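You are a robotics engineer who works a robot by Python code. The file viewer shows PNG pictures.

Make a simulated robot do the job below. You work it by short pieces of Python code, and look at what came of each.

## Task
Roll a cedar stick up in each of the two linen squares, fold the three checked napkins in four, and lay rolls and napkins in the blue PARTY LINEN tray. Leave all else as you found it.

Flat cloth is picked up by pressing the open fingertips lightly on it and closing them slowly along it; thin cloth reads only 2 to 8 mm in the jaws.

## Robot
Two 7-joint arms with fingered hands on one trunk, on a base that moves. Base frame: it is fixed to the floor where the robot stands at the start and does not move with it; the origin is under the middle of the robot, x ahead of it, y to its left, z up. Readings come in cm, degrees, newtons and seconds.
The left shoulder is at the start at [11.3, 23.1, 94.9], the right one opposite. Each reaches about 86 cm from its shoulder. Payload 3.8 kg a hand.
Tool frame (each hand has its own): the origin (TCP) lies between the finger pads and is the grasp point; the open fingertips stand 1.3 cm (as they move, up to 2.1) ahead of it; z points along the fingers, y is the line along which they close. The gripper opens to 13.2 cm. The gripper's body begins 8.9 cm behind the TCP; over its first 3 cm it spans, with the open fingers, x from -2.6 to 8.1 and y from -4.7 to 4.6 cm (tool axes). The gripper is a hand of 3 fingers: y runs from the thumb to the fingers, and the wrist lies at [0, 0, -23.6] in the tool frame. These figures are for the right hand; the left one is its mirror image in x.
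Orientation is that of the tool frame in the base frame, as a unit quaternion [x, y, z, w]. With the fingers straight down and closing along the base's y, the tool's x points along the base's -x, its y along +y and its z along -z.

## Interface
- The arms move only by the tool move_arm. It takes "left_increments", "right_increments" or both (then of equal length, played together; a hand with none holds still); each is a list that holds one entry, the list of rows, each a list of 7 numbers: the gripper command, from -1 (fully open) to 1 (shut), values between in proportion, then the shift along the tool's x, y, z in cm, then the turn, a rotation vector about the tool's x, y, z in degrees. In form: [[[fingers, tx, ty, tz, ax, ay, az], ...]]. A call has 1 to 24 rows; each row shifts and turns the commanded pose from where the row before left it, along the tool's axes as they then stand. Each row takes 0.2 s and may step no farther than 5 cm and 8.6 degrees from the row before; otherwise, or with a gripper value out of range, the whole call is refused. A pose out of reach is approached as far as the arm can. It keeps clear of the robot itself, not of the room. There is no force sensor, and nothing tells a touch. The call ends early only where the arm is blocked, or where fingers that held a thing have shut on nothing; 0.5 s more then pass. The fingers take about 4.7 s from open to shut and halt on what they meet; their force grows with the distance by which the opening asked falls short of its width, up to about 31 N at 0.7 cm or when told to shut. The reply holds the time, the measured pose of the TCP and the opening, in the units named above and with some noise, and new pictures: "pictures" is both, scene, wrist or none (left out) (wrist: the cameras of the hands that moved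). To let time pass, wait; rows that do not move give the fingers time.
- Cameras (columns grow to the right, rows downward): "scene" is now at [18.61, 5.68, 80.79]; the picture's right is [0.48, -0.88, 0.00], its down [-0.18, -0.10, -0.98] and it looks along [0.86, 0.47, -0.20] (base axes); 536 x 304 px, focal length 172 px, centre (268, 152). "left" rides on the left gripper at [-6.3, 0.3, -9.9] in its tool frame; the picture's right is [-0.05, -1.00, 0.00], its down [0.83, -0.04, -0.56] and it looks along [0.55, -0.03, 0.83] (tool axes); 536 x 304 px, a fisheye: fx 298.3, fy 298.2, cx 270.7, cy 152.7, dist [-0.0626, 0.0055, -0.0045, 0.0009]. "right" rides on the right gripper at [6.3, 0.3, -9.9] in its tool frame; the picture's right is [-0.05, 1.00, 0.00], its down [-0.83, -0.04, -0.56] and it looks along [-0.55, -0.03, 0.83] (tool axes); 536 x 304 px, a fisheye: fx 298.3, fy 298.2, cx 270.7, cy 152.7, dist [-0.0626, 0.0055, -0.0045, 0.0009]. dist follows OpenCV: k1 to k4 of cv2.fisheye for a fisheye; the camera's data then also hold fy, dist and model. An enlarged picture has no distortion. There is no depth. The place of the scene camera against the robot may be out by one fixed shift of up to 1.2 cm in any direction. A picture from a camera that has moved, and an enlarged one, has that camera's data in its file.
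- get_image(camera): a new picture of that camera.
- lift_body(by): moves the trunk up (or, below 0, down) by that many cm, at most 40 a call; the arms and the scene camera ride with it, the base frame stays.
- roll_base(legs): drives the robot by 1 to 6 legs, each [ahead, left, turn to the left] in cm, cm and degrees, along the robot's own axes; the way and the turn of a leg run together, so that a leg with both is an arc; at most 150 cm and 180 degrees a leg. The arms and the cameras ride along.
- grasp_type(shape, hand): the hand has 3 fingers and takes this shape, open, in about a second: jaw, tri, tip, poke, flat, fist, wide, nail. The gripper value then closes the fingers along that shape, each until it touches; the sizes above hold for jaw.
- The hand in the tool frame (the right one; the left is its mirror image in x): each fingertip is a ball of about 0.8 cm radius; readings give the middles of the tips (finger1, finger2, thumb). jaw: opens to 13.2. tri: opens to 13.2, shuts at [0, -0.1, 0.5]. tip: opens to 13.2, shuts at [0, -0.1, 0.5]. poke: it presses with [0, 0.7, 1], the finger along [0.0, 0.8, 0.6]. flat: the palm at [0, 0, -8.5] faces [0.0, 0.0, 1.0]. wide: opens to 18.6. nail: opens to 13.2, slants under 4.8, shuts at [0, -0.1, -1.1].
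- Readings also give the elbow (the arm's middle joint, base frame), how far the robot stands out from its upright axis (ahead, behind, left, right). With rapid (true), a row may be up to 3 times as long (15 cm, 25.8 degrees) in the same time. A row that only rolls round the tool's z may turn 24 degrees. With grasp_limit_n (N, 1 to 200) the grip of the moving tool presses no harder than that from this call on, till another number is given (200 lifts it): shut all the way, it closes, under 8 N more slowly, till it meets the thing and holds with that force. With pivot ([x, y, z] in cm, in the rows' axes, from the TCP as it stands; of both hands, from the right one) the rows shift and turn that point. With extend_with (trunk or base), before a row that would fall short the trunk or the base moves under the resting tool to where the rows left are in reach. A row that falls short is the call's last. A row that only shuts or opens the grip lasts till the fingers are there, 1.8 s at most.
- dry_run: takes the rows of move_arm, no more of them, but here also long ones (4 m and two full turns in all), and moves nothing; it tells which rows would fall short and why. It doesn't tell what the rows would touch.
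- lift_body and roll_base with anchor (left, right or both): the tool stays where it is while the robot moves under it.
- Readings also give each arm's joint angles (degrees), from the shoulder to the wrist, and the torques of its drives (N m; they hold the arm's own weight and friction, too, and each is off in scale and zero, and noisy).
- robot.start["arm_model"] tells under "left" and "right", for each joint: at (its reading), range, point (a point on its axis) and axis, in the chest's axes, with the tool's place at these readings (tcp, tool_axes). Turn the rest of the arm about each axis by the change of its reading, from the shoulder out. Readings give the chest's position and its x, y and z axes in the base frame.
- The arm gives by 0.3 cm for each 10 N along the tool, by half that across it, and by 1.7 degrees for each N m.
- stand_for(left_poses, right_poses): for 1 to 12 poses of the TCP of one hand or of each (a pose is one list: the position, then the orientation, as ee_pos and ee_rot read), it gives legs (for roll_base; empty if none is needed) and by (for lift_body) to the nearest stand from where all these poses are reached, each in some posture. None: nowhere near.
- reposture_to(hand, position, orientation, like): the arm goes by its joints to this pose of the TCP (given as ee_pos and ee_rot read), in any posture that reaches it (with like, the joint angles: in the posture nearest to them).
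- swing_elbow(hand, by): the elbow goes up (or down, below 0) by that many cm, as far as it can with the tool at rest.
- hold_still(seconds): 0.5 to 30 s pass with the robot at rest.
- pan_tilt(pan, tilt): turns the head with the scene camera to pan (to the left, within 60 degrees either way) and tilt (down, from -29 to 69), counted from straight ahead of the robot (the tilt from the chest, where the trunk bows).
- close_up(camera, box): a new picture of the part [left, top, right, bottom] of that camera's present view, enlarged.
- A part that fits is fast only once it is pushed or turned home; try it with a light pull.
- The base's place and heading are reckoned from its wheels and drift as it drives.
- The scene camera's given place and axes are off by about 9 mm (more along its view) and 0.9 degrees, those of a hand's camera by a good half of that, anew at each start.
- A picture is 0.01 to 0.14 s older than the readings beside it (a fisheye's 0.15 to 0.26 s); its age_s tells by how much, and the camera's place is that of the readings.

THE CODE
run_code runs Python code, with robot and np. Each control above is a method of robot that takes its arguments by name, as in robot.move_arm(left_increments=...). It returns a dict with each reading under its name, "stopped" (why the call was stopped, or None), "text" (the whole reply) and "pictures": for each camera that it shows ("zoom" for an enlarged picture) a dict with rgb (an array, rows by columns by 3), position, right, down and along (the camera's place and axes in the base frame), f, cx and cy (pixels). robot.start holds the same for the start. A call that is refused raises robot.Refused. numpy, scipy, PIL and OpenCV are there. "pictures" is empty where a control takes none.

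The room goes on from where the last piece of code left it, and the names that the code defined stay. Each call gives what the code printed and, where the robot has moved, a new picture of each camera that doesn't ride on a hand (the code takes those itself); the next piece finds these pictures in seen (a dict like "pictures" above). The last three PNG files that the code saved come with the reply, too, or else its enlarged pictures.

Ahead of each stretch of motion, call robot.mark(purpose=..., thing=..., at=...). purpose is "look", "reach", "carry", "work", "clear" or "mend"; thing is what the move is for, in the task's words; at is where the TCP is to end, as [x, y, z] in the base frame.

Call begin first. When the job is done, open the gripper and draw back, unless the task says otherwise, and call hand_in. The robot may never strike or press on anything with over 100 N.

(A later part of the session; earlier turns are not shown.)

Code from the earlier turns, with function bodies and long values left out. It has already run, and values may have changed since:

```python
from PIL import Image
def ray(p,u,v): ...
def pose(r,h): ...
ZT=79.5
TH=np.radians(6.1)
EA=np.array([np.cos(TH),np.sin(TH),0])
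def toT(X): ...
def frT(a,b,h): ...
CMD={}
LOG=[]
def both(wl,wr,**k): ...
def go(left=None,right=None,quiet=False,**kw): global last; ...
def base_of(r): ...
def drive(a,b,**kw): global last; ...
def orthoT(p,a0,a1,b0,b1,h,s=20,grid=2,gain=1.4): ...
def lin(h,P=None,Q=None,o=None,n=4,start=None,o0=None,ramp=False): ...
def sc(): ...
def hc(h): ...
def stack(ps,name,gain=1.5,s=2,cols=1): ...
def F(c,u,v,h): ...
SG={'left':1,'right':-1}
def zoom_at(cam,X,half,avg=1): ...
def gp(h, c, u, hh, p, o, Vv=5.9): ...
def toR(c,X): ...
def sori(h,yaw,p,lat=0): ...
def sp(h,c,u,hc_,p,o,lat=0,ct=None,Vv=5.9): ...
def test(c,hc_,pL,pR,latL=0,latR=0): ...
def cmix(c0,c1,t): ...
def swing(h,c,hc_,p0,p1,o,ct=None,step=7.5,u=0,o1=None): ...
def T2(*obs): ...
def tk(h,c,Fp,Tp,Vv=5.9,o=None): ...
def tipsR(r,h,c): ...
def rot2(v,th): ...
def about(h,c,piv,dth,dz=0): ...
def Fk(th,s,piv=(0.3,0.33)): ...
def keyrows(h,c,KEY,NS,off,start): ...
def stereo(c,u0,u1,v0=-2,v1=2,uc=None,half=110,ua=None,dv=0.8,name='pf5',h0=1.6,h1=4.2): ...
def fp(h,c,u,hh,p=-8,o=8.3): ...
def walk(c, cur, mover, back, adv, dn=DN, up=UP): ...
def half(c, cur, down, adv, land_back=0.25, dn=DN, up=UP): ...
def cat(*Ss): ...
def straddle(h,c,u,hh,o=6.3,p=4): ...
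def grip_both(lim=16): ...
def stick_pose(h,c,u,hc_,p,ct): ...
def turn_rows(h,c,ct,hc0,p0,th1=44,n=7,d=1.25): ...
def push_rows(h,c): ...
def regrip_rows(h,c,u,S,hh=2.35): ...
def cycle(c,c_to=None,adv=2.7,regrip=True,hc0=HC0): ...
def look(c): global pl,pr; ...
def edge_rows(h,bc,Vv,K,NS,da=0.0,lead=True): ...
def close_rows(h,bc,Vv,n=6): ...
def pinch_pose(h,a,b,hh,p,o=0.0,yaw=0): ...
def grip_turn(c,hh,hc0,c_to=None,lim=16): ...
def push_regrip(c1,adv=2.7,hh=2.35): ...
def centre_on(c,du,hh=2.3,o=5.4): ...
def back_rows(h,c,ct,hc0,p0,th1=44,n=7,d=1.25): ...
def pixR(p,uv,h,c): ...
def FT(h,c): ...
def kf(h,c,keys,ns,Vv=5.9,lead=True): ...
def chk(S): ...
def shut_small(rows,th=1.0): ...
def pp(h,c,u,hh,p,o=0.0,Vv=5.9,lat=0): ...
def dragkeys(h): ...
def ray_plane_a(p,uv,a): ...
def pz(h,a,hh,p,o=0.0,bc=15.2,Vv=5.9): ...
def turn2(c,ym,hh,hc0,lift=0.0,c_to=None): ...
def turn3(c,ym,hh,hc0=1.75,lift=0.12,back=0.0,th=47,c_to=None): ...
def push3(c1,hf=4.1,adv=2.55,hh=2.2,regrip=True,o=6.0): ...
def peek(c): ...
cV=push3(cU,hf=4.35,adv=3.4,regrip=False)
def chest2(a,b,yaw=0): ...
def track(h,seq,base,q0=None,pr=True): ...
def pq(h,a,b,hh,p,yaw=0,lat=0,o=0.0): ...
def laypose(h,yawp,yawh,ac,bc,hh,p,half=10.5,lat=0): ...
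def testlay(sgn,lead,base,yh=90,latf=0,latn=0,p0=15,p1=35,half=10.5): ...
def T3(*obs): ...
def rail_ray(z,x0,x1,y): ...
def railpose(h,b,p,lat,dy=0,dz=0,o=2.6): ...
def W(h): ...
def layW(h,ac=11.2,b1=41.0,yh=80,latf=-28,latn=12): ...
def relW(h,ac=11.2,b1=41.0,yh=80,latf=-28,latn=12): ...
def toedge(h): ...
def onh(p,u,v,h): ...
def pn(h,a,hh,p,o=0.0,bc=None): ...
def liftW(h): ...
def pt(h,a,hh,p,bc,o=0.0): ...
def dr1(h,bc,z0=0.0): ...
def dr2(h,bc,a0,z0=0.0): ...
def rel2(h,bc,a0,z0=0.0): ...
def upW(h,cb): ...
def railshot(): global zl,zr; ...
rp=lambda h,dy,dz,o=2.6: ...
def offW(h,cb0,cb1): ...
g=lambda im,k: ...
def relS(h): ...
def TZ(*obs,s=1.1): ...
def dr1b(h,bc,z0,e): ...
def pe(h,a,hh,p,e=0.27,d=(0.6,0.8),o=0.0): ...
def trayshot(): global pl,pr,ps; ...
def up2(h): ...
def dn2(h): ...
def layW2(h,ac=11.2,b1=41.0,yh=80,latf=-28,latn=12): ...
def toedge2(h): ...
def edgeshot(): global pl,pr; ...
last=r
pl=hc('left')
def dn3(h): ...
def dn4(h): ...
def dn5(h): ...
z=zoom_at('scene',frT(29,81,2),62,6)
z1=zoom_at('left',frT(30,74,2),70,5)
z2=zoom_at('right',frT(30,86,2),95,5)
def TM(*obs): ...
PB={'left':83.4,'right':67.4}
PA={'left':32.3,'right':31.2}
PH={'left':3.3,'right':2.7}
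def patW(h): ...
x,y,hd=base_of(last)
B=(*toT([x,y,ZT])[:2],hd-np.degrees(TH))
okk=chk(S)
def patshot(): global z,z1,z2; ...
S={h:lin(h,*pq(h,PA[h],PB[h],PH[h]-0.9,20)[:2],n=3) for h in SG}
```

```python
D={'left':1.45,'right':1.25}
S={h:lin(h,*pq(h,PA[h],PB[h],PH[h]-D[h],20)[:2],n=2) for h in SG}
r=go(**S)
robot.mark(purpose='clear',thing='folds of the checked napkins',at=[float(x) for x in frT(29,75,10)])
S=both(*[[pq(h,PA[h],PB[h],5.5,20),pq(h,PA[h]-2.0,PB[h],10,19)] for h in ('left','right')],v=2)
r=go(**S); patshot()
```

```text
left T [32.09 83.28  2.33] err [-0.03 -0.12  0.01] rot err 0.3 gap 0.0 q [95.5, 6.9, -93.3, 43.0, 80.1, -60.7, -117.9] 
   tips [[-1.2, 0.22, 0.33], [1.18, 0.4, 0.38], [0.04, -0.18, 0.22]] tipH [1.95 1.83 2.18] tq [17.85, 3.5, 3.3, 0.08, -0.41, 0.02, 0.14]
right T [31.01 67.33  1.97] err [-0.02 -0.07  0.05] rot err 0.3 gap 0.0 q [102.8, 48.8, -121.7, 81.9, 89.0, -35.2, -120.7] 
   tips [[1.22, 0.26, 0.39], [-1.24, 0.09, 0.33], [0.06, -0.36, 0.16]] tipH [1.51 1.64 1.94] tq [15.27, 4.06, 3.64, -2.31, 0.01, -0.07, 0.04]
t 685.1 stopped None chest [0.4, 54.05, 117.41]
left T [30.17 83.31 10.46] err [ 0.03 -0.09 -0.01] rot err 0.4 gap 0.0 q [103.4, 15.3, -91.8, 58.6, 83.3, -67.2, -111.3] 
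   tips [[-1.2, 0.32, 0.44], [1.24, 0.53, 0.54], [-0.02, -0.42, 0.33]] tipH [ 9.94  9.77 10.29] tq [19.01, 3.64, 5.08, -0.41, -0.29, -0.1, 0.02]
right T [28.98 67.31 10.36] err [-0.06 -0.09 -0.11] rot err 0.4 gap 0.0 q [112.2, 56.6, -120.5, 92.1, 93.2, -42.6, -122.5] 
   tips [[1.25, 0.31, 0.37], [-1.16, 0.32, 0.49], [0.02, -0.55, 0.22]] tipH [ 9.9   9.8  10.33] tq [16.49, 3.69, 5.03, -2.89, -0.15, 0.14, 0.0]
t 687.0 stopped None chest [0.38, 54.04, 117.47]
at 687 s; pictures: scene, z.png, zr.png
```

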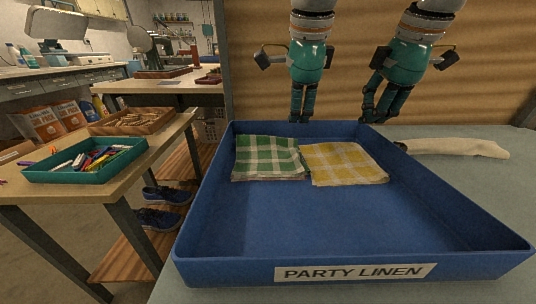

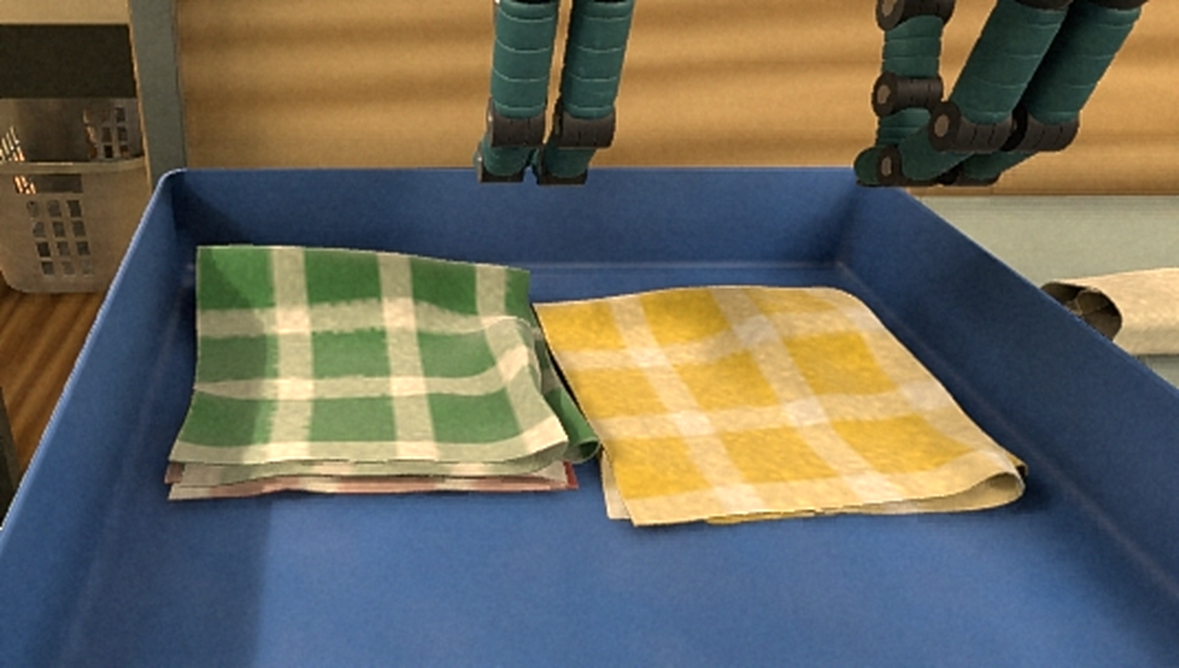

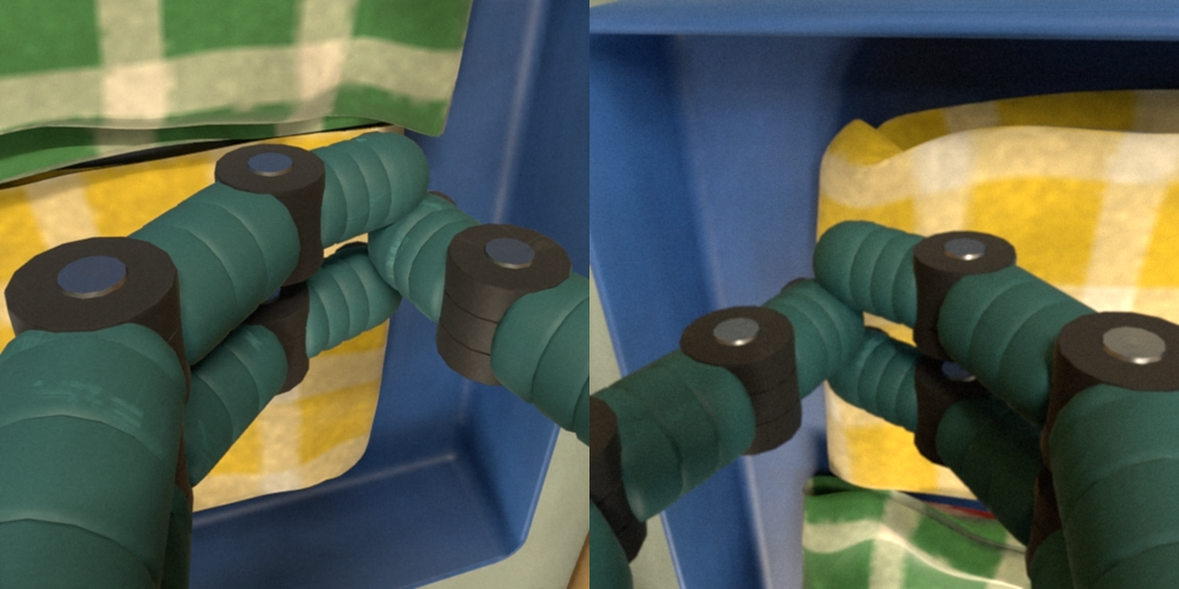

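```python
robot.mark(purpose='work',thing='folds of the checked napkins',at=[float(x) for x in frT(33,82,2)])
PB={'left':92.3,'right':70.8}; PA={'left':33.7,'right':32.0}; PH={'left':1.95,'right':1.55}
def patW2(h): return [pq(h,PA[h]-0.8,PB[h],7.5,20,0,0,0.0),pq(h,PA[h],PB[h],4.6,21,0,0,0.0),pq(h,PA[h],PB[h],PH[h],21,0,0,0.0)]
S=both(patW2('left'),patW2('right'),v=1.8)
okk=chk(S); print(okk)
if okk:
    r=go(**S)
    robot.mark(purpose='clear',thing='folds of the checked napkins',at=[float(x) for x in frT(29,81,12)])
    W={h:[pq(h,PA[h],PB[h],5.5,21,0,0,0.0),pq(h,28,81.5+SG[h]*8,12,20,0,0,0.0)] for h in SG}
    S=both(W['left'],W['right'],v=2.4)
    r=go(**S); patshot()
```

```text
left 11 max step 2.14 0.54
right 11 max step 1.26 0.38
True
left T [33.56 92.16  2.42] err [ 0.04 -0.14  0.  ] rot err 0.2 gap 0.0 q [93.9, 22.5, -95.3, 59.3, 77.3, -57.2, -115.7] 
   tips [[-1.26, 0.21, 0.38], [1.2, 0.3, 0.38], [0.01, -0.17, 0.24]] tipH [1.99 1.96 2.26] tq [19.14, 3.79, 4.55, 0.17, -0.3, -0.1, 0.13]
right T [31.82 70.76  2.  ] err [ 0.   -0.04 -0.02] rot err 0.2 gap 0.0 q [102.8, 44.3, -120.6, 80.1, 86.6, -36.4, -115.8] 
   tips [[1.2, 0.13, 0.37], [-1.27, 0.17, 0.39], [0.04, -0.43, 0.19]] tipH [1.6  1.58 1.98] tq [16.43, 4.16, 4.08, -2.71, -0.13, 0.03, 0.08]
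t 689.7 stopped None chest [0.38, 54.04, 117.46]
left T [27.86 89.36 12.54] err [ 0.03 -0.14  0.07] rot err 0.3 gap 0.0 q [104.6, 29.8, -92.7, 80.0, 80.3, -67.2, -103.6] 
   tips [[-1.18, 0.28, 0.48], [1.19, 0.43, 0.5], [0.02, -0.33, 0.26]] tipH [11.99 11.92 12.41] tq [18.46, 4.29, 5.92, -0.13, -0.36, -0.16, 0.03]
right T [27.86 73.36 12.37] err [ 0.04 -0.14 -0.1 ] rot err 0.3 gap 0.0 q [116.8, 51.3, -119.9, 95.9, 90.4, -44.9, -111.4] 
   tips [[1.17, 0.32, 0.39], [-1.24, 0.29, 0.43], [0.05, -0.52, 0.24]] tipH [11.89 11.87 12.32] tq [15.96, 3.4, 5.24, -3.3, -0.12, 0.02, -0.01]
t 691.8 stopped None chest [0.41, 54.05, 117.44]
at 692 s; pictures: scene, z.png, zr.png
```

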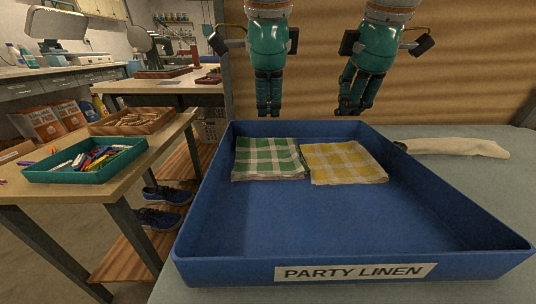

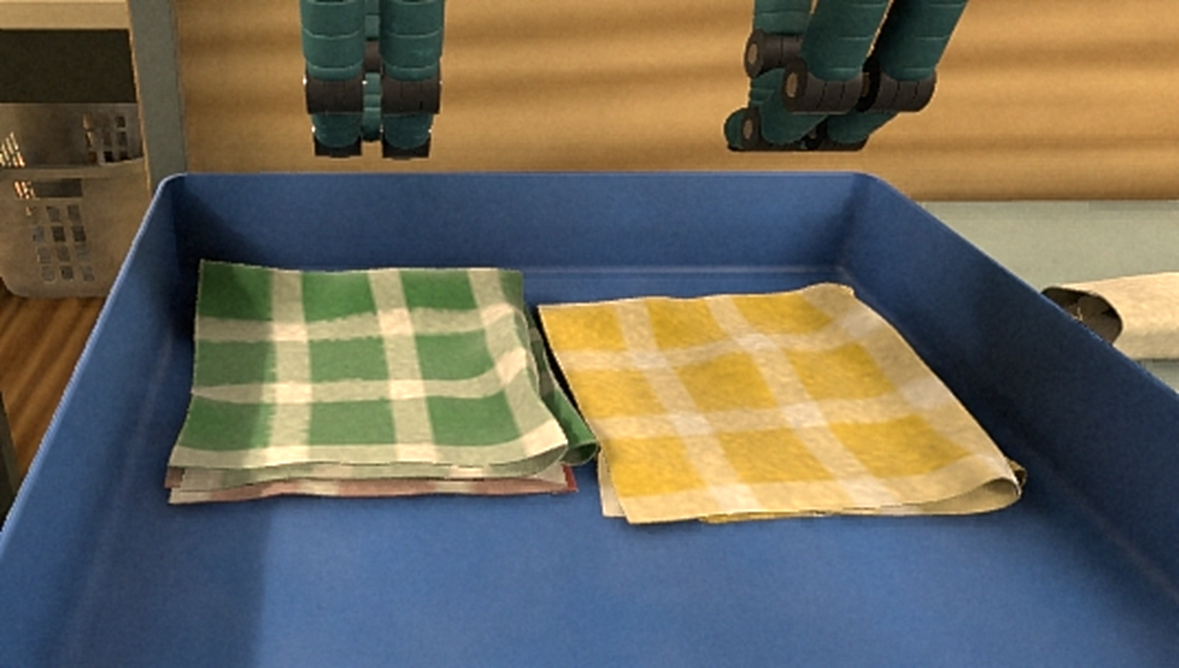

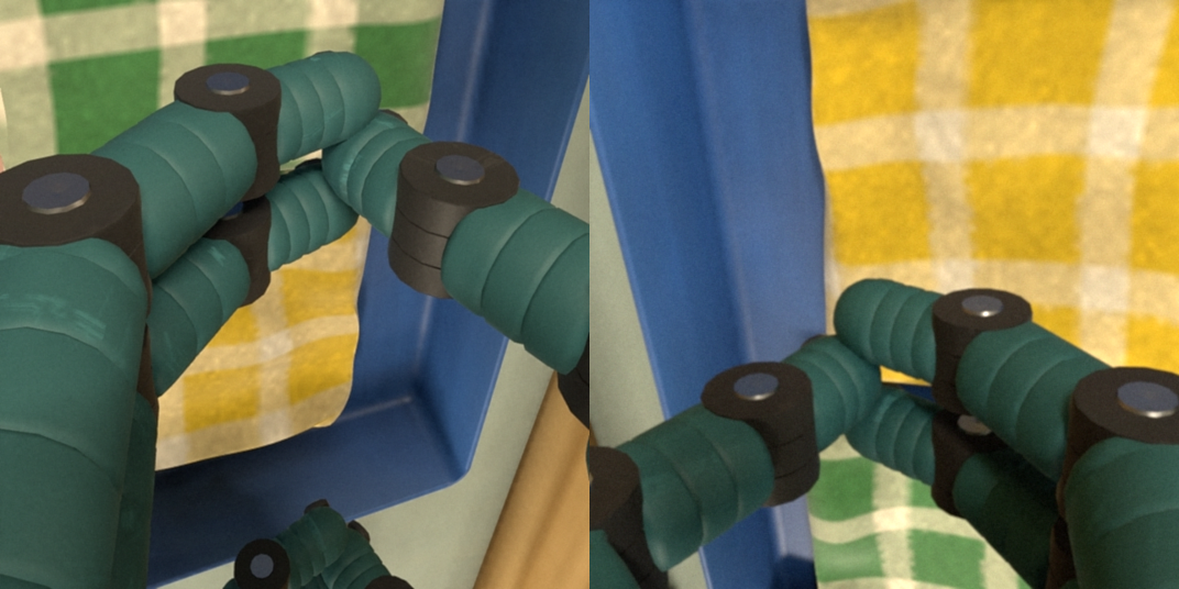

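```python
prev=None
for r_ in LOG:
    x,y,hd=base_of(r_); b=np.round(toT([x,y,ZT])[:2],1)
    if prev is None or np.abs(b-prev).max()>0.8:
        print(r_['time_s'],b,hd); prev=b
print(cV)
for r_ in LOG:
    g=(r_['left_finger_gap'],r_['right_finger_gap'])
    t=r_['time_s']
    if t<430 and 0.6<min(g) and max(g)<3.6 :
        Pl,Ql=pose(r_,'left')
        print(t,g,np.round(toT(Pl),1),'pitch',round(float(np.degrees(np.arcsin(Ql.apply([0,0,1])@EA)))))
```

```text
11.6 [-35.4  36.1] 0.2
24.2 [-22.6  29.3] 5.8
94.4 [-37.6  43.9] 6.1
132.8 [-26.6  43.7] 5.7
264.1 [-37.2  16. ] 5.8
286.1 [-27.7  16.3] 5.7
348.5 [-36.9  16. ] 5.9
393.7 [-29.2  15.8] 5.9
471.8 [-37.4  45. ] 5.0
500.4 [-28.5  73.7] 5.5
514.3 [-28.9  50.1] 5.7
547.6 [-37.5  44.2] 5.7
586.5 [-29.  88.] 4.9
609.9 [-28.5  83. ] 5.8
636.1 [-37.6  45.9] 5.5
669.8 [-28.9  90.1] 5.8
(16.500851463824652, 15.200000000000001, 0)
25.8 (2.56, 2.44) [37.3 38.8  2. ] pitch 4
29.0 (2.56, 2.44) [17.7 43.6  2.2] pitch 4
30.1 (3.58, 3.52) [17.7 43.6  2.2] pitch 4
33.4 (3.4, 3.36) [25.2 50.6  2.3] pitch -1
35.8 (3.32, 3.44) [24.9 50.5  1.7] pitch -1
47.9 (3.12, 1.6) [24.2 50.6  2.6] pitch -2
53.2 (2.6, 2.5) [17.9 49.1  2.3] pitch 0
54.9 (2.6, 2.5) [21.8 49.5  2.4] pitch 0
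67.9 (2.72, 2.84) [21.8 49.5  2. ] pitch -8
69.9 (2.68, 2.76) [20.6 49.4  3. ] pitch 30
71.7 (2.72, 2.76) [19.5 49.3  5. ] pitch 65
82.1 (2.56, 2.52) [24.2 49.8  3.7] pitch -8
84.4 (2.56, 2.52) [15.5 49.6  2.3] pitch -8
104.2 (2.8, 2.56) [-0.1 51.3  0.8] pitch 29
106.9 (2.0, 2.6) [ 0.2 51.3  0.9] pitch 32
134.9 (2.48, 2.64) [ 9.3 50.   2. ] pitch 6
138.0 (2.36, 2.6) [10.3 50.   3.3] pitch -55
140.5 (3.36, 3.02) [12.9 50.   3.3] pitch -27
162.7 (2.32, 2.52) [10.5 49.6  2.2] pitch 4
164.7 (2.32, 2.48) [11.3 49.8  6.7] pitch -25
169.3 (2.32, 2.46) [ 6.3 48.4  2.5] pitch 3
172.9 (2.28, 2.52) [16.3 50.   8.3] pitch 0
179.9 (1.68, 2.52) [17.2 50.   8.2] pitch -45
186.8 (1.72, 1.9) [17.2 50.   8.2] pitch -45
194.5 (2.4, 1.98) [17.2 50.  10.5] pitch -45
201.5 (2.36, 2.32) [17.2 50.  10.5] pitch -45
204.6 (2.38, 2.26) [ 8.  50.   3.1] pitch -26
206.1 (2.4, 2.24) [ 8.9 50.   3.1] pitch -44
224.5 (2.06, 1.86) [15.2 50.   2.8] pitch 4
228.1 (2.06, 1.84) [13.1 50.   3.3] pitch -40
234.5 (2.36, 2.38) [13.9 50.   2.7] pitch 4
236.3 (2.38, 2.4) [16.  50.   3.3] pitch -41
243.0 (2.02, 2.0) [16.8 50.   2.7] pitch 4
245.9 (2.06, 1.98) [16.9 50.   3.1] pitch -40
252.3 (2.44, 2.38) [17.9 50.   2.8] pitch 4
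254.7 (2.4, 2.38) [31.4 50.1  2.8] pitch 6
271.2 (2.46, 2.52) [ 0.4 22.6  0.9] pitch 31
288.3 (2.4, 2.28) [ 8.1 21.6  3. ] pitch 4
290.2 (2.38, 2.32) [10.3 21.6  3.4] pitch -40
298.1 (2.48, 2.48) [10.7 21.5  3.3] pitch 4
300.1 (0.86, 1.1) [12.5 21.5  3.5] pitch -40
308.4 (2.42, 2.4) [10.3 21.5  2.6] pitch -3
311.7 (2.46, 2.36) [14.1 21.5  2.9] pitch 41
317.0 (3.06, 3.0) [18.4 20.7  5.3] pitch 23
318.6 (3.06, 2.84) [18.4 20.6  5.3] pitch 23
319.9 (3.08, 2.92) [18.2 20.6  5.2] pitch 23
321.6 (3.08, 1.34) [18.4 20.7  5.3] pitch 23
329.6 (3.08, 3.14) [18.4 20.7  5.3] pitch 23
356.3 (2.46, 2.48) [15.2 21.1  2.2] pitch 0
358.4 (2.38, 2.48) [ 6.2 21.1  2.3] pitch 0
368.1 (2.4, 2.12) [ 0.4 21.1  0.9] pitch 31
369.4 (2.58, 2.68) [-0.2 21.1  1.5] pitch 21
371.7 (2.14, 1.98) [-0.3 21.1  0.1] pitch 55
374.4 (2.96, 2.86) [ 0.6 21.1  4. ] pitch 35
380.1 (2.48, 2.68) [ 1.  21.1  1.2] pitch 34
396.2 (2.48, 2.24) [ 7.3 21.1  2.5] pitch 4
398.2 (2.5, 2.16) [ 9.  21.1  3.6] pitch -40
404.9 (2.36, 3.16) [ 8.9 21.1  2.7] pitch 4
406.8 (2.36, 2.88) [ 9.6 21.1  3.1] pitch -43
413.9 (1.84, 1.98) [11.1 21.1  3. ] pitch 4
418.1 (1.92, 1.98) [12.4 21.1  3.8] pitch -43
428.2 (2.38, 2.14) [14.5 21.1  2.9] pitch 4
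at 692 s; pictures: none, as the robot has not moved
```

```python
robot.mark(purpose='reach',thing='beige linen roll',at=[float(x) for x in frT(33,43.7,2.3)])
r=drive(-24.8,43.7)
ps=sc(); z=zoom_at('scene',frT(33,43.7,2),85,6); stack([z],'z',gain=1.4,s=2.2)
Image.fromarray(orthoT(z,24,44,26,62,1.5,s=28,gain=1.2)).save('o.png')
print([np.round(toT(CMD[h][0]),1) for h in SG],toT(z['position']))
```

```text
base [-25.2  44.7] 5.3 None [61.0, 28.0, 32.0, 43.0]
[array([31.6, 43.6, 12.5]), array([31.5, 27.5, 12.4])] [-2.12 43.88 22.79]
at 697 s; pictures: scene, z.png, o.png
```

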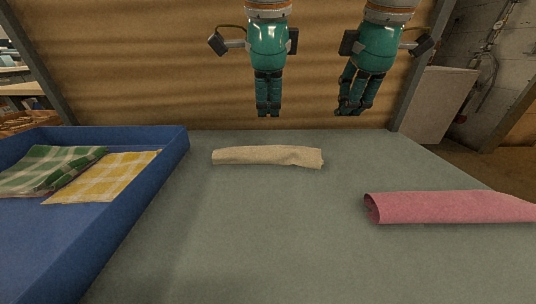

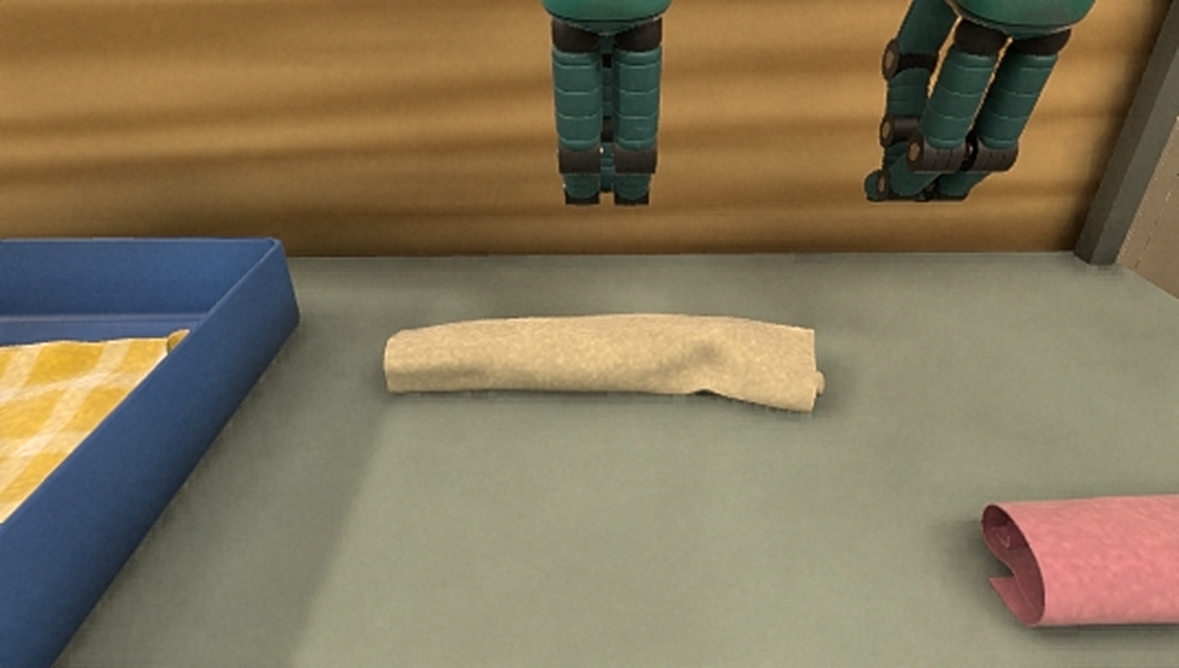

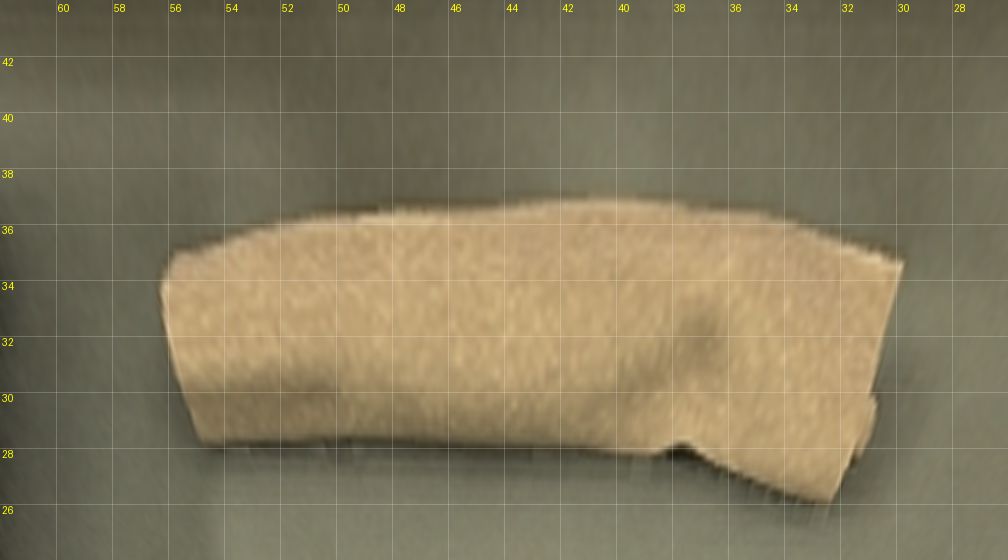

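```python
cR=(32.6,44.0,0)
W={h:[straddle(h,cR,-0.3,10.0,4.0,12),straddle(h,cR,0,6.3,6.5,6)] for h in SG}
S=both(W['left'],W['right'],v=2.5)
okk=chk(S); print(okk, min(np.linalg.norm(a[0]-b[0]) for a,b in zip(S['left'],S['right'])))
if okk:
    r=go(**S); look(cR)
```

```text
left 14 max step 1.21 1.26
right 14 max step 2.0 1.26
True 11.805210471305125
left T [32.58 49.89  6.75] err [ 0.03 -0.01 -0.02] rot err 0.1 gap 6.4 q [96.0, 30.6, -89.8, 65.4, 91.9, -70.4, -124.6] 
   tips [[-1.23, 4.01, 0.67], [1.21, 4.02, 0.53], [0.0, -4.07, 0.42]] tipH [5.66 5.8  6.76] tq [19.02, 4.08, 5.26, 0.2, -0.26, -0.07, 0.13]
right T [32.24 38.13  7.09] err [-0.06  0.03  0.04] rot err 0.4 gap 6.4 q [106.4, 30.1, -109.1, 67.3, 108.3, -58.9, -127.0] 
   tips [[1.19, 4.01, 0.48], [-1.18, 4.0, 0.56], [-0.03, -4.07, 0.42]] tipH [6.17 6.09 7.12] tq [18.23, 5.79, 4.56, -2.65, -0.09, 0.11, 0.1]
t 700.2 stopped None chest [8.68, 9.14, 117.45]
at 700 s; pictures: scene, hands.png, ort.png
```

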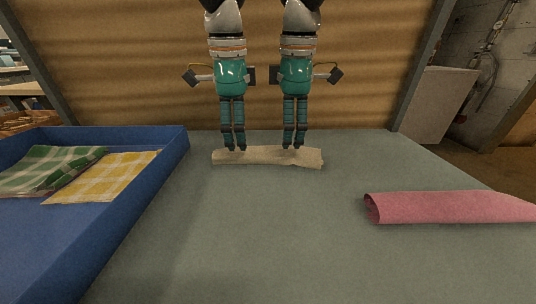

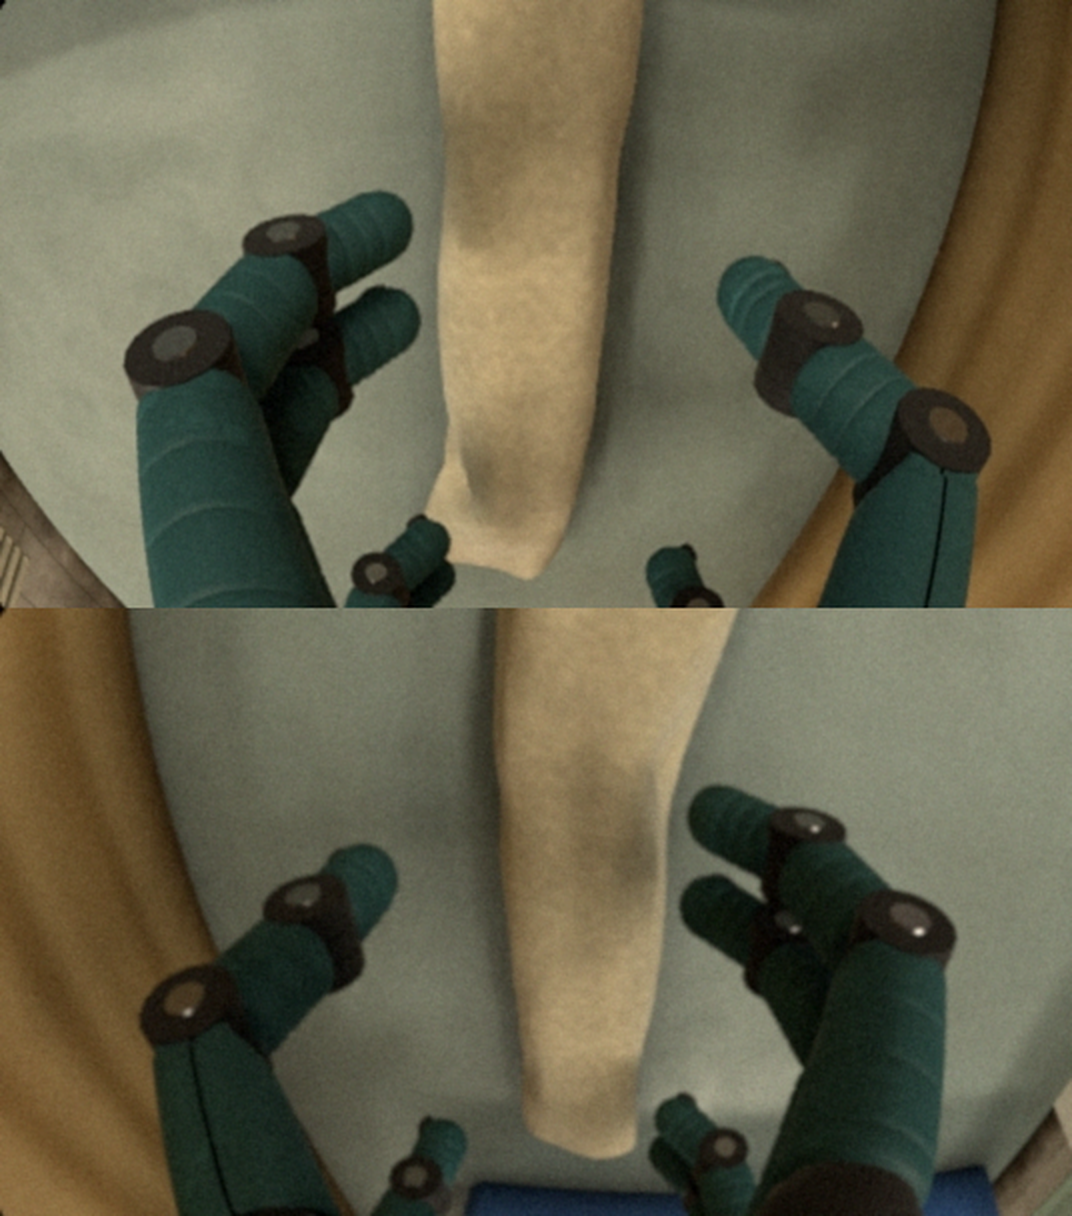

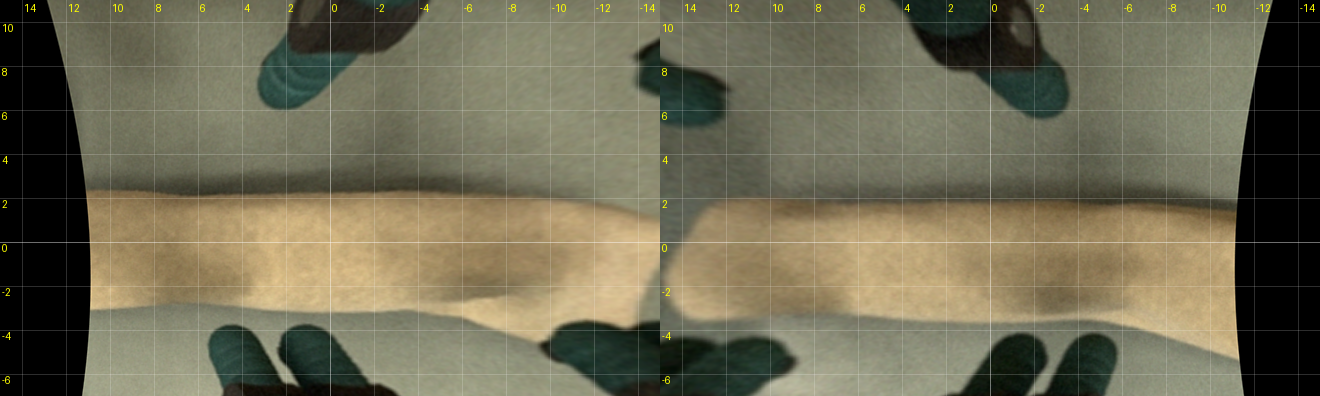

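```python
S=both(*[[straddle(h,cR,-0.3,3.6,7.2,5),straddle(h,cR,-0.25,1.8,7.2,3)] for h in ('left','right')],v=1.6)
okk=chk(S); print(okk)
if okk:
    r=go(**S,quiet=True)
    robot.mark(purpose='work',thing='beige linen roll',at=[float(x) for x in F(cR,-0.2,0,2.2)])
    S={h:lin(h,*straddle(h,cR,-0.1,1.7,0,3)[:2],o=0,n=3) for h in SG}
    r=go(**S,grasp_limit_n=13); peek(cR)
```

```text
left 5 max step 1.34 1.05
right 5 max step 1.34 1.05
True
left T [32.51 49.87  2.16] err [ 0.03 -0.03 -0.01] rot err 0.3 gap 2.52 q [92.4, 25.9, -91.3, 56.9, 93.7, -68.9, -129.4] 
   tips [[-1.24, 1.91, 0.71], [1.16, 1.88, 0.5], [-0.05, -2.63, 0.39]] tipH [1.34 1.55 1.92] tq [18.34, 2.67, 4.8, 0.17, -0.05, 0.09, 0.11]
right T [32.18 38.1   2.5 ] err [-0.04 -0.    0.05] rot err 0.2 gap 2.36 q [101.2, 25.6, -109.3, 58.9, 110.7, -59.3, -132.2] 
   tips [[1.19, 1.87, 0.54], [-1.24, 1.91, 0.65], [0.0, -2.62, 0.51]] tipH [1.86 1.75 2.14] tq [18.23, 5.3, 4.41, -2.56, 0.04, 0.14, 0.03]
t 705.4 stopped None chest [8.67, 9.14, 117.43]
at 705 s; pictures: scene, hands.png, ort.png, zr.png
```

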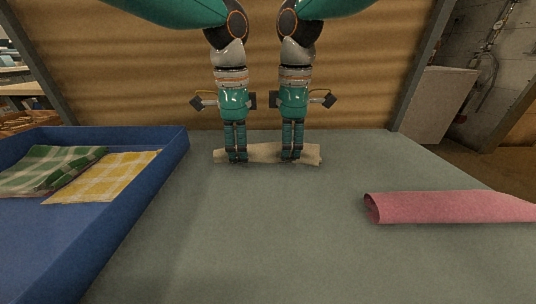

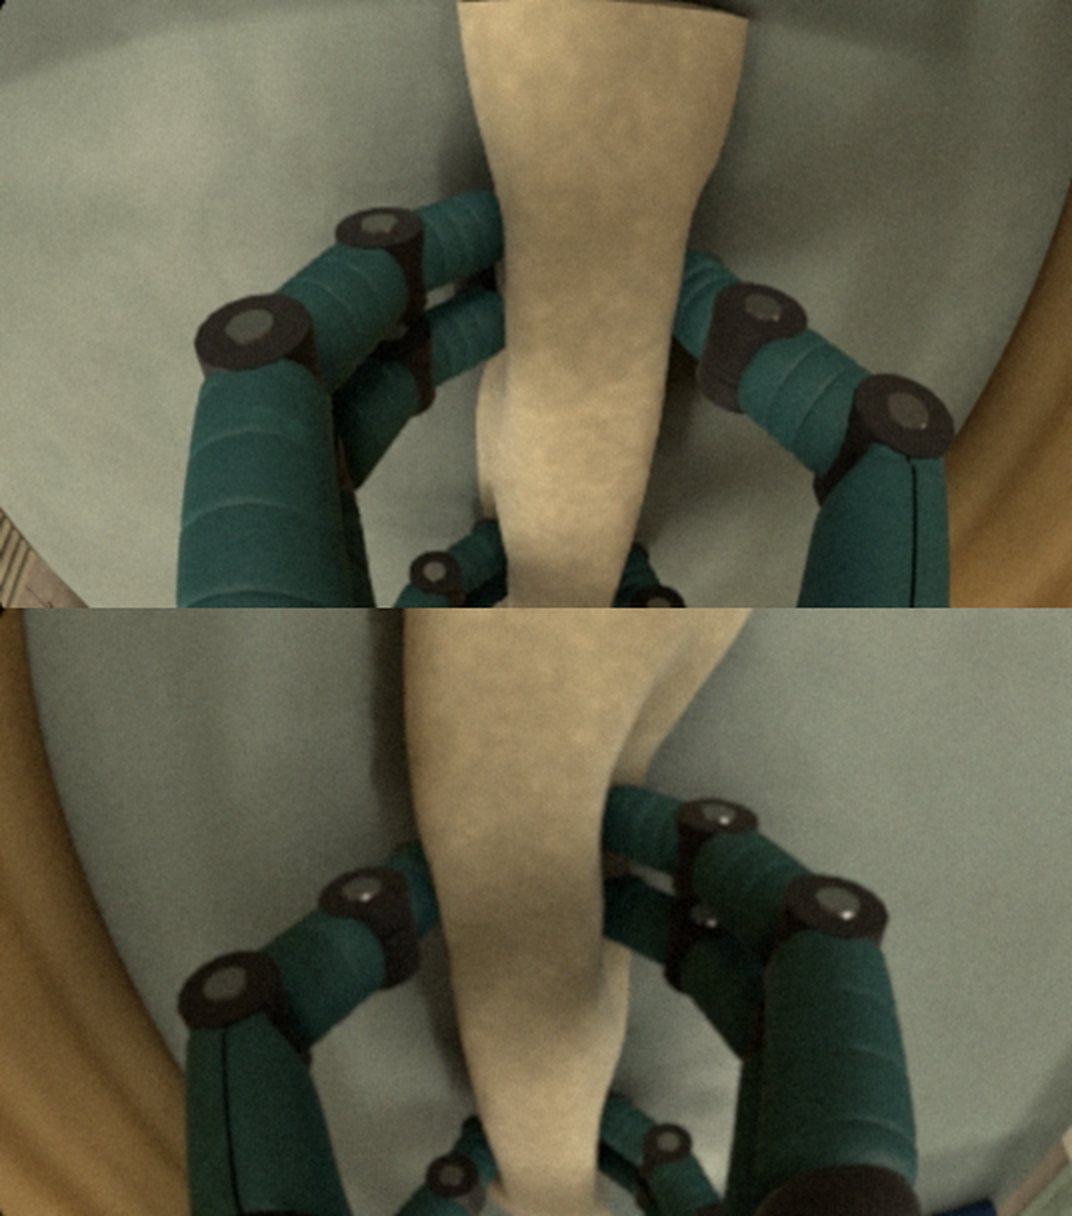

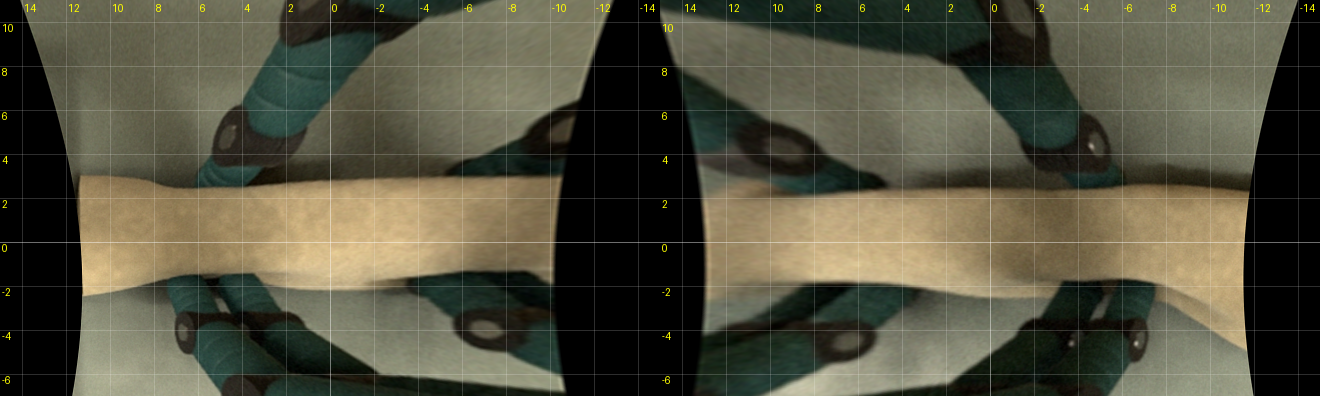

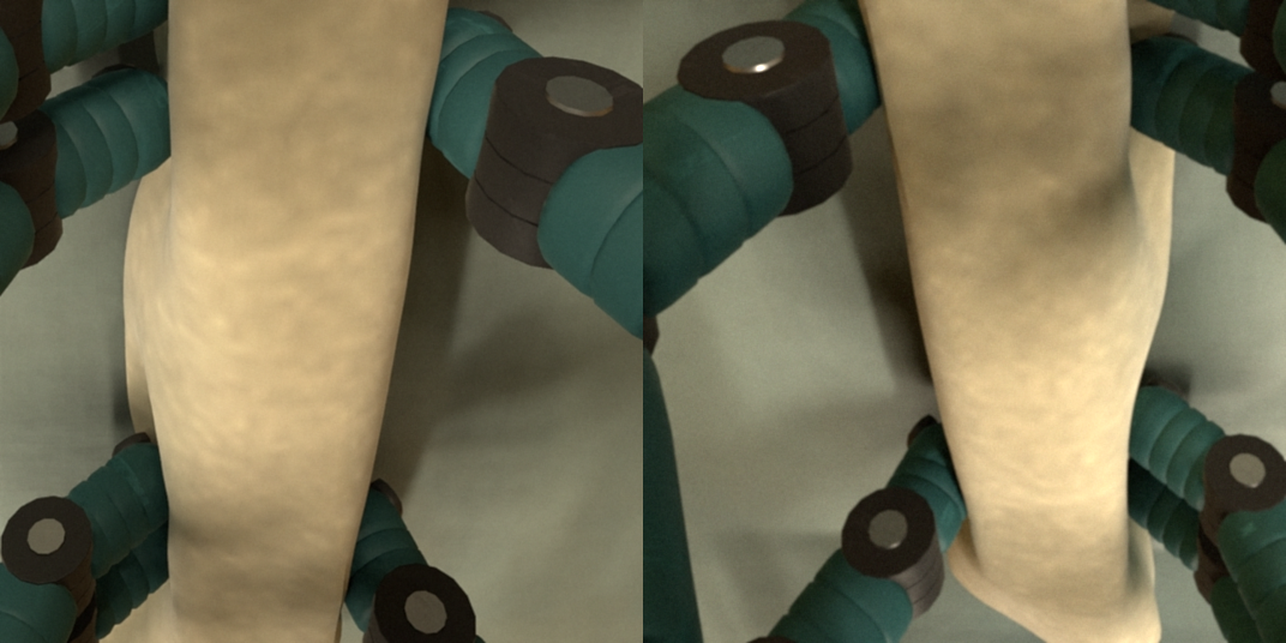

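```python
P,Q=pose(last,'left')
for u,v in ((380,222),(250,327),(762,305),(907,410)):
    o,d=ray(pl,u/2,v/2); ot=Q.inv().apply(o-P); dt=Q.inv().apply(d)
    x=-2.1 if u<500 else -0.9
    print(np.round(ot+dt*(x-ot[0])/dt[0],2))
robot.mark(purpose='carry',thing='beige linen roll',at=[float(x) for x in frT(15,81,2.4)])
CT=np.array([0,-0.36,0.47])
def sp(h,a,b,hh,p): return stick_pose(h,(a,b,0),0,hh,p,CT)
W={h:[sp(h,32.3,44,4.5,4),sp(h,27,44.2,10.5,8),sp(h,19,44.5,12.5,12)] for h in SG}
S=both(W['left'],W['right'],v=2.2)
okk=chk(S); print(okk)
if okk:
    r=go(**S)
    z=zoom_at('scene',frT(19,44.5,12),120,4); stack([z],'z',gain=1.4,s=2.2); look((19,44.5,0))
```

```text
[-2.1   3.29 -1.53]
[-2.1   4.36 -4.44]
[-0.9  -3.21 -1.68]
[-0.9  -4.99 -4.43]
left 11 max step 2.2 1.02
right 11 max step 2.2 1.02
True
left T [18.58 50.31 12.8 ] err [ 0.03 -0.09 -0.08] rot err 0.2 gap 2.52 q [104.3, 46.5, -92.1, 112.4, 82.1, -71.4, -89.6] 
   tips [[-1.24, 1.91, 0.71], [1.16, 1.88, 0.5], [-0.05, -2.63, 0.39]] tipH [11.7  11.92 12.97] tq [15.23, 2.2, 5.95, 0.23, 0.05, -0.16, -0.03]
right T [18.23 38.54 13.18] err [-0.07 -0.06  0.02] rot err 0.2 gap 2.36 q [124.7, 41.7, -116.0, 112.4, 93.7, -50.6, -89.6] 
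   tips [[1.19, 1.87, 0.54], [-1.24, 1.91, 0.65], [0.0, -2.62, 0.51]] tipH [12.26 12.14 13.23] tq [14.76, 3.8, 5.15, -3.47, -0.23, -0.03, 0.08]
t 708.1 stopped None chest [8.69, 9.13, 117.43]
at 708 s; pictures: scene, z.png, hands.png, ort.png
```

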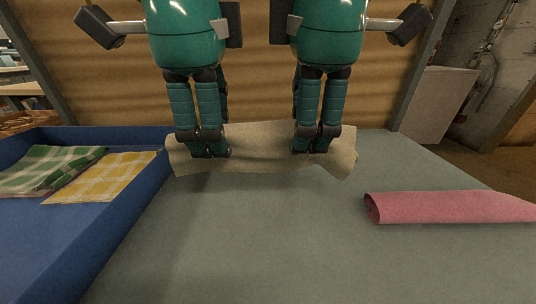

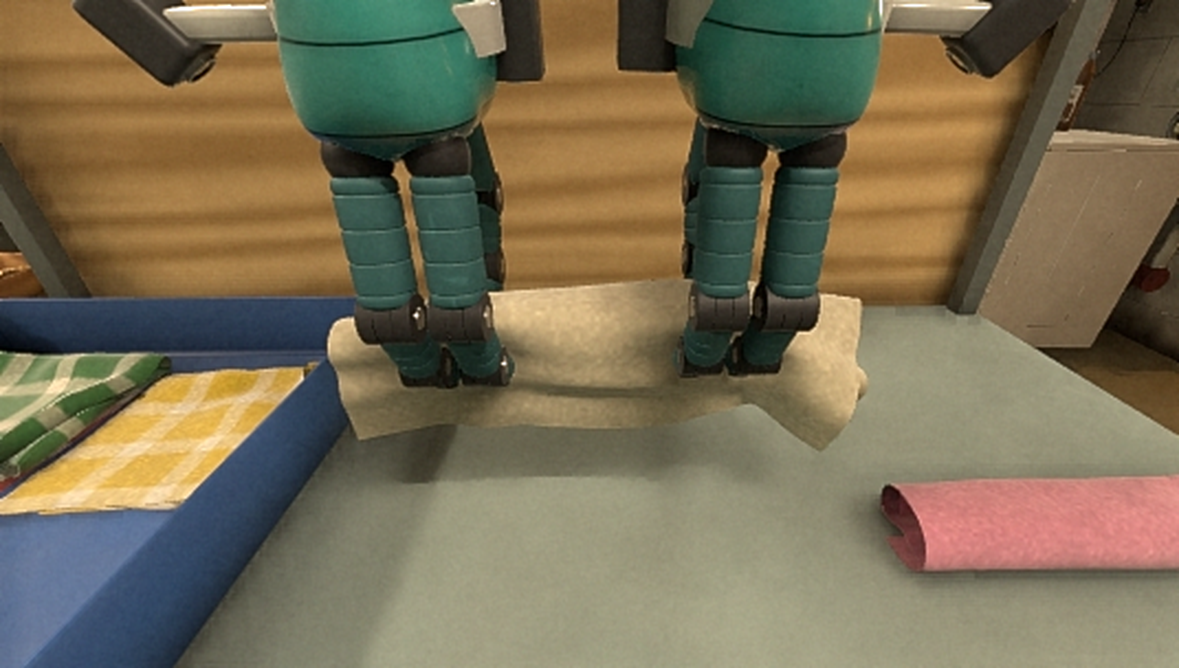

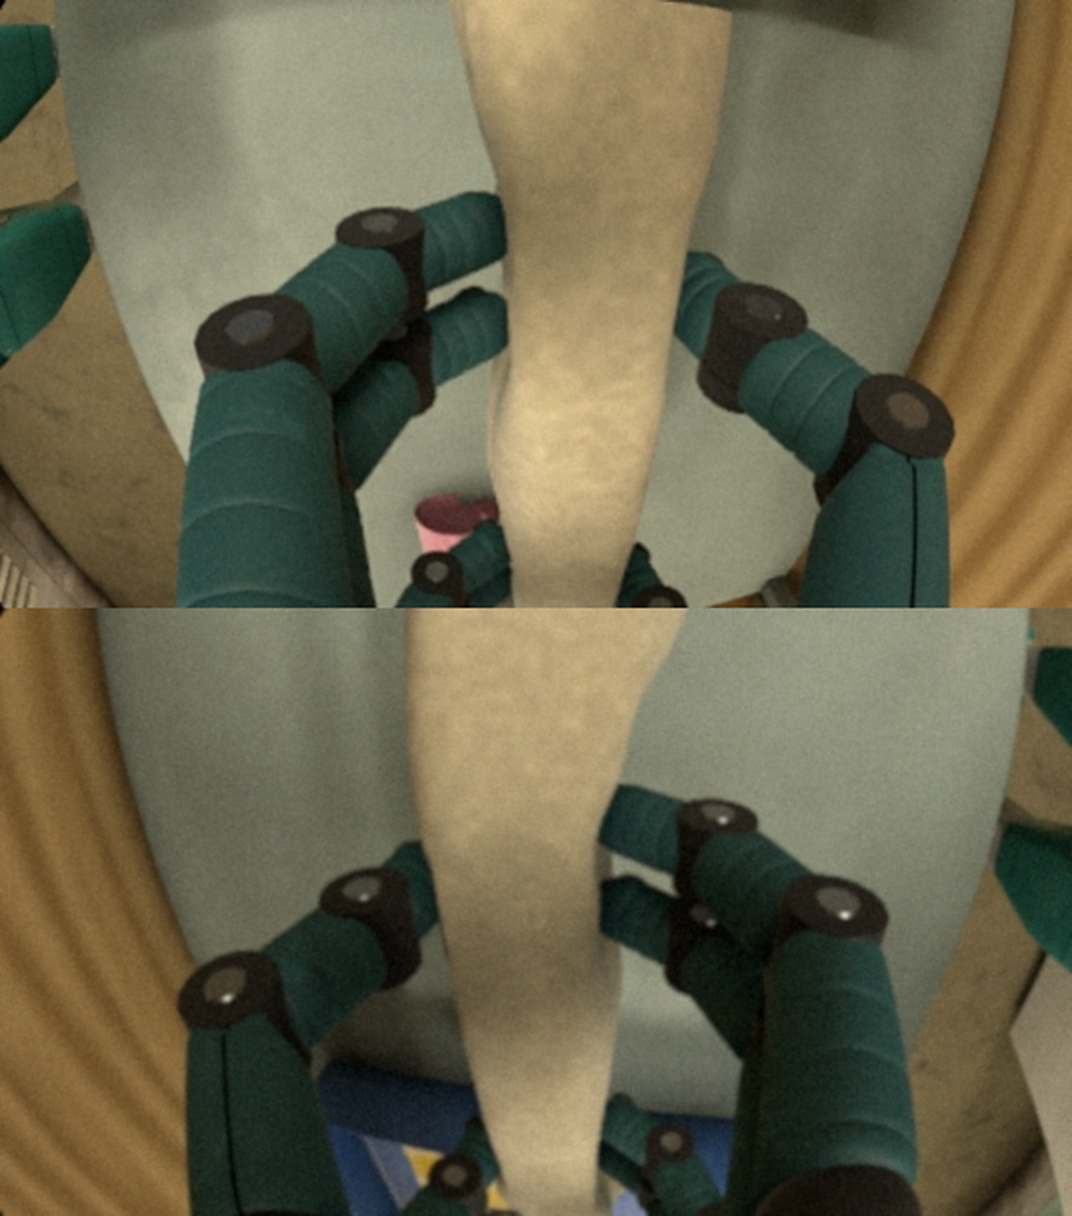

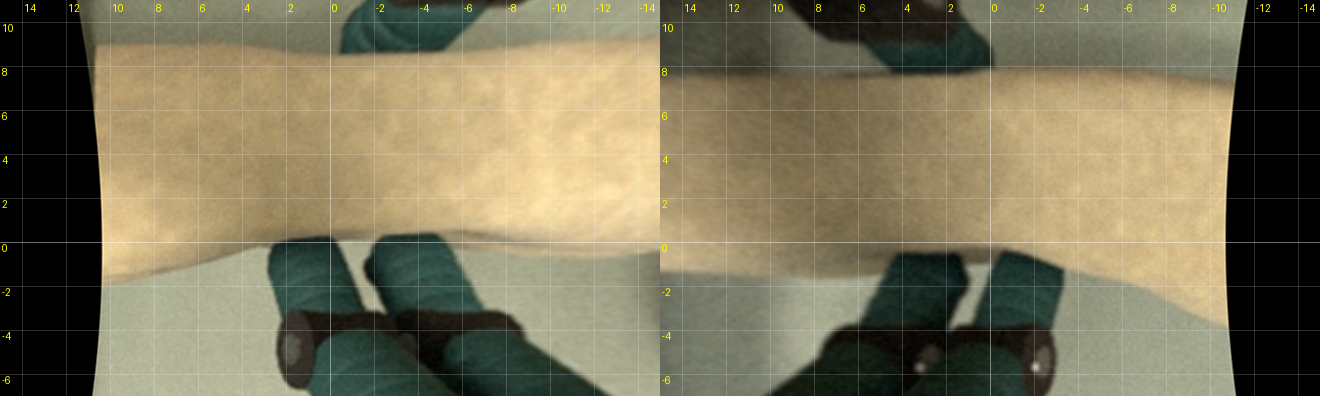

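```python
r=drive(-27.6,81.6)
ps=sc(); stack([ps],'s',gain=1.3,s=2.2)
Image.fromarray(orthoT(ps,0,30,60,104,0.4,s=18)).save('o.png')
print([np.round(toT(CMD[h][0]),1) for h in SG], r['left_finger_gap'], r['right_finger_gap'])
pl=hc('left'); pr=hc('right'); stack([pl,pr],'hands',gain=1.5,s=1.6)
```

```text
base [-27.23  80.2 ] 5.6 None [50.0, 28.0, 40.0, 36.0]
[array([16.2, 86.2, 12.8]), array([15.9, 74.4, 13.2])] 2.52 2.36
at 712 s; pictures: scene, s.png, o.png, hands.png
```

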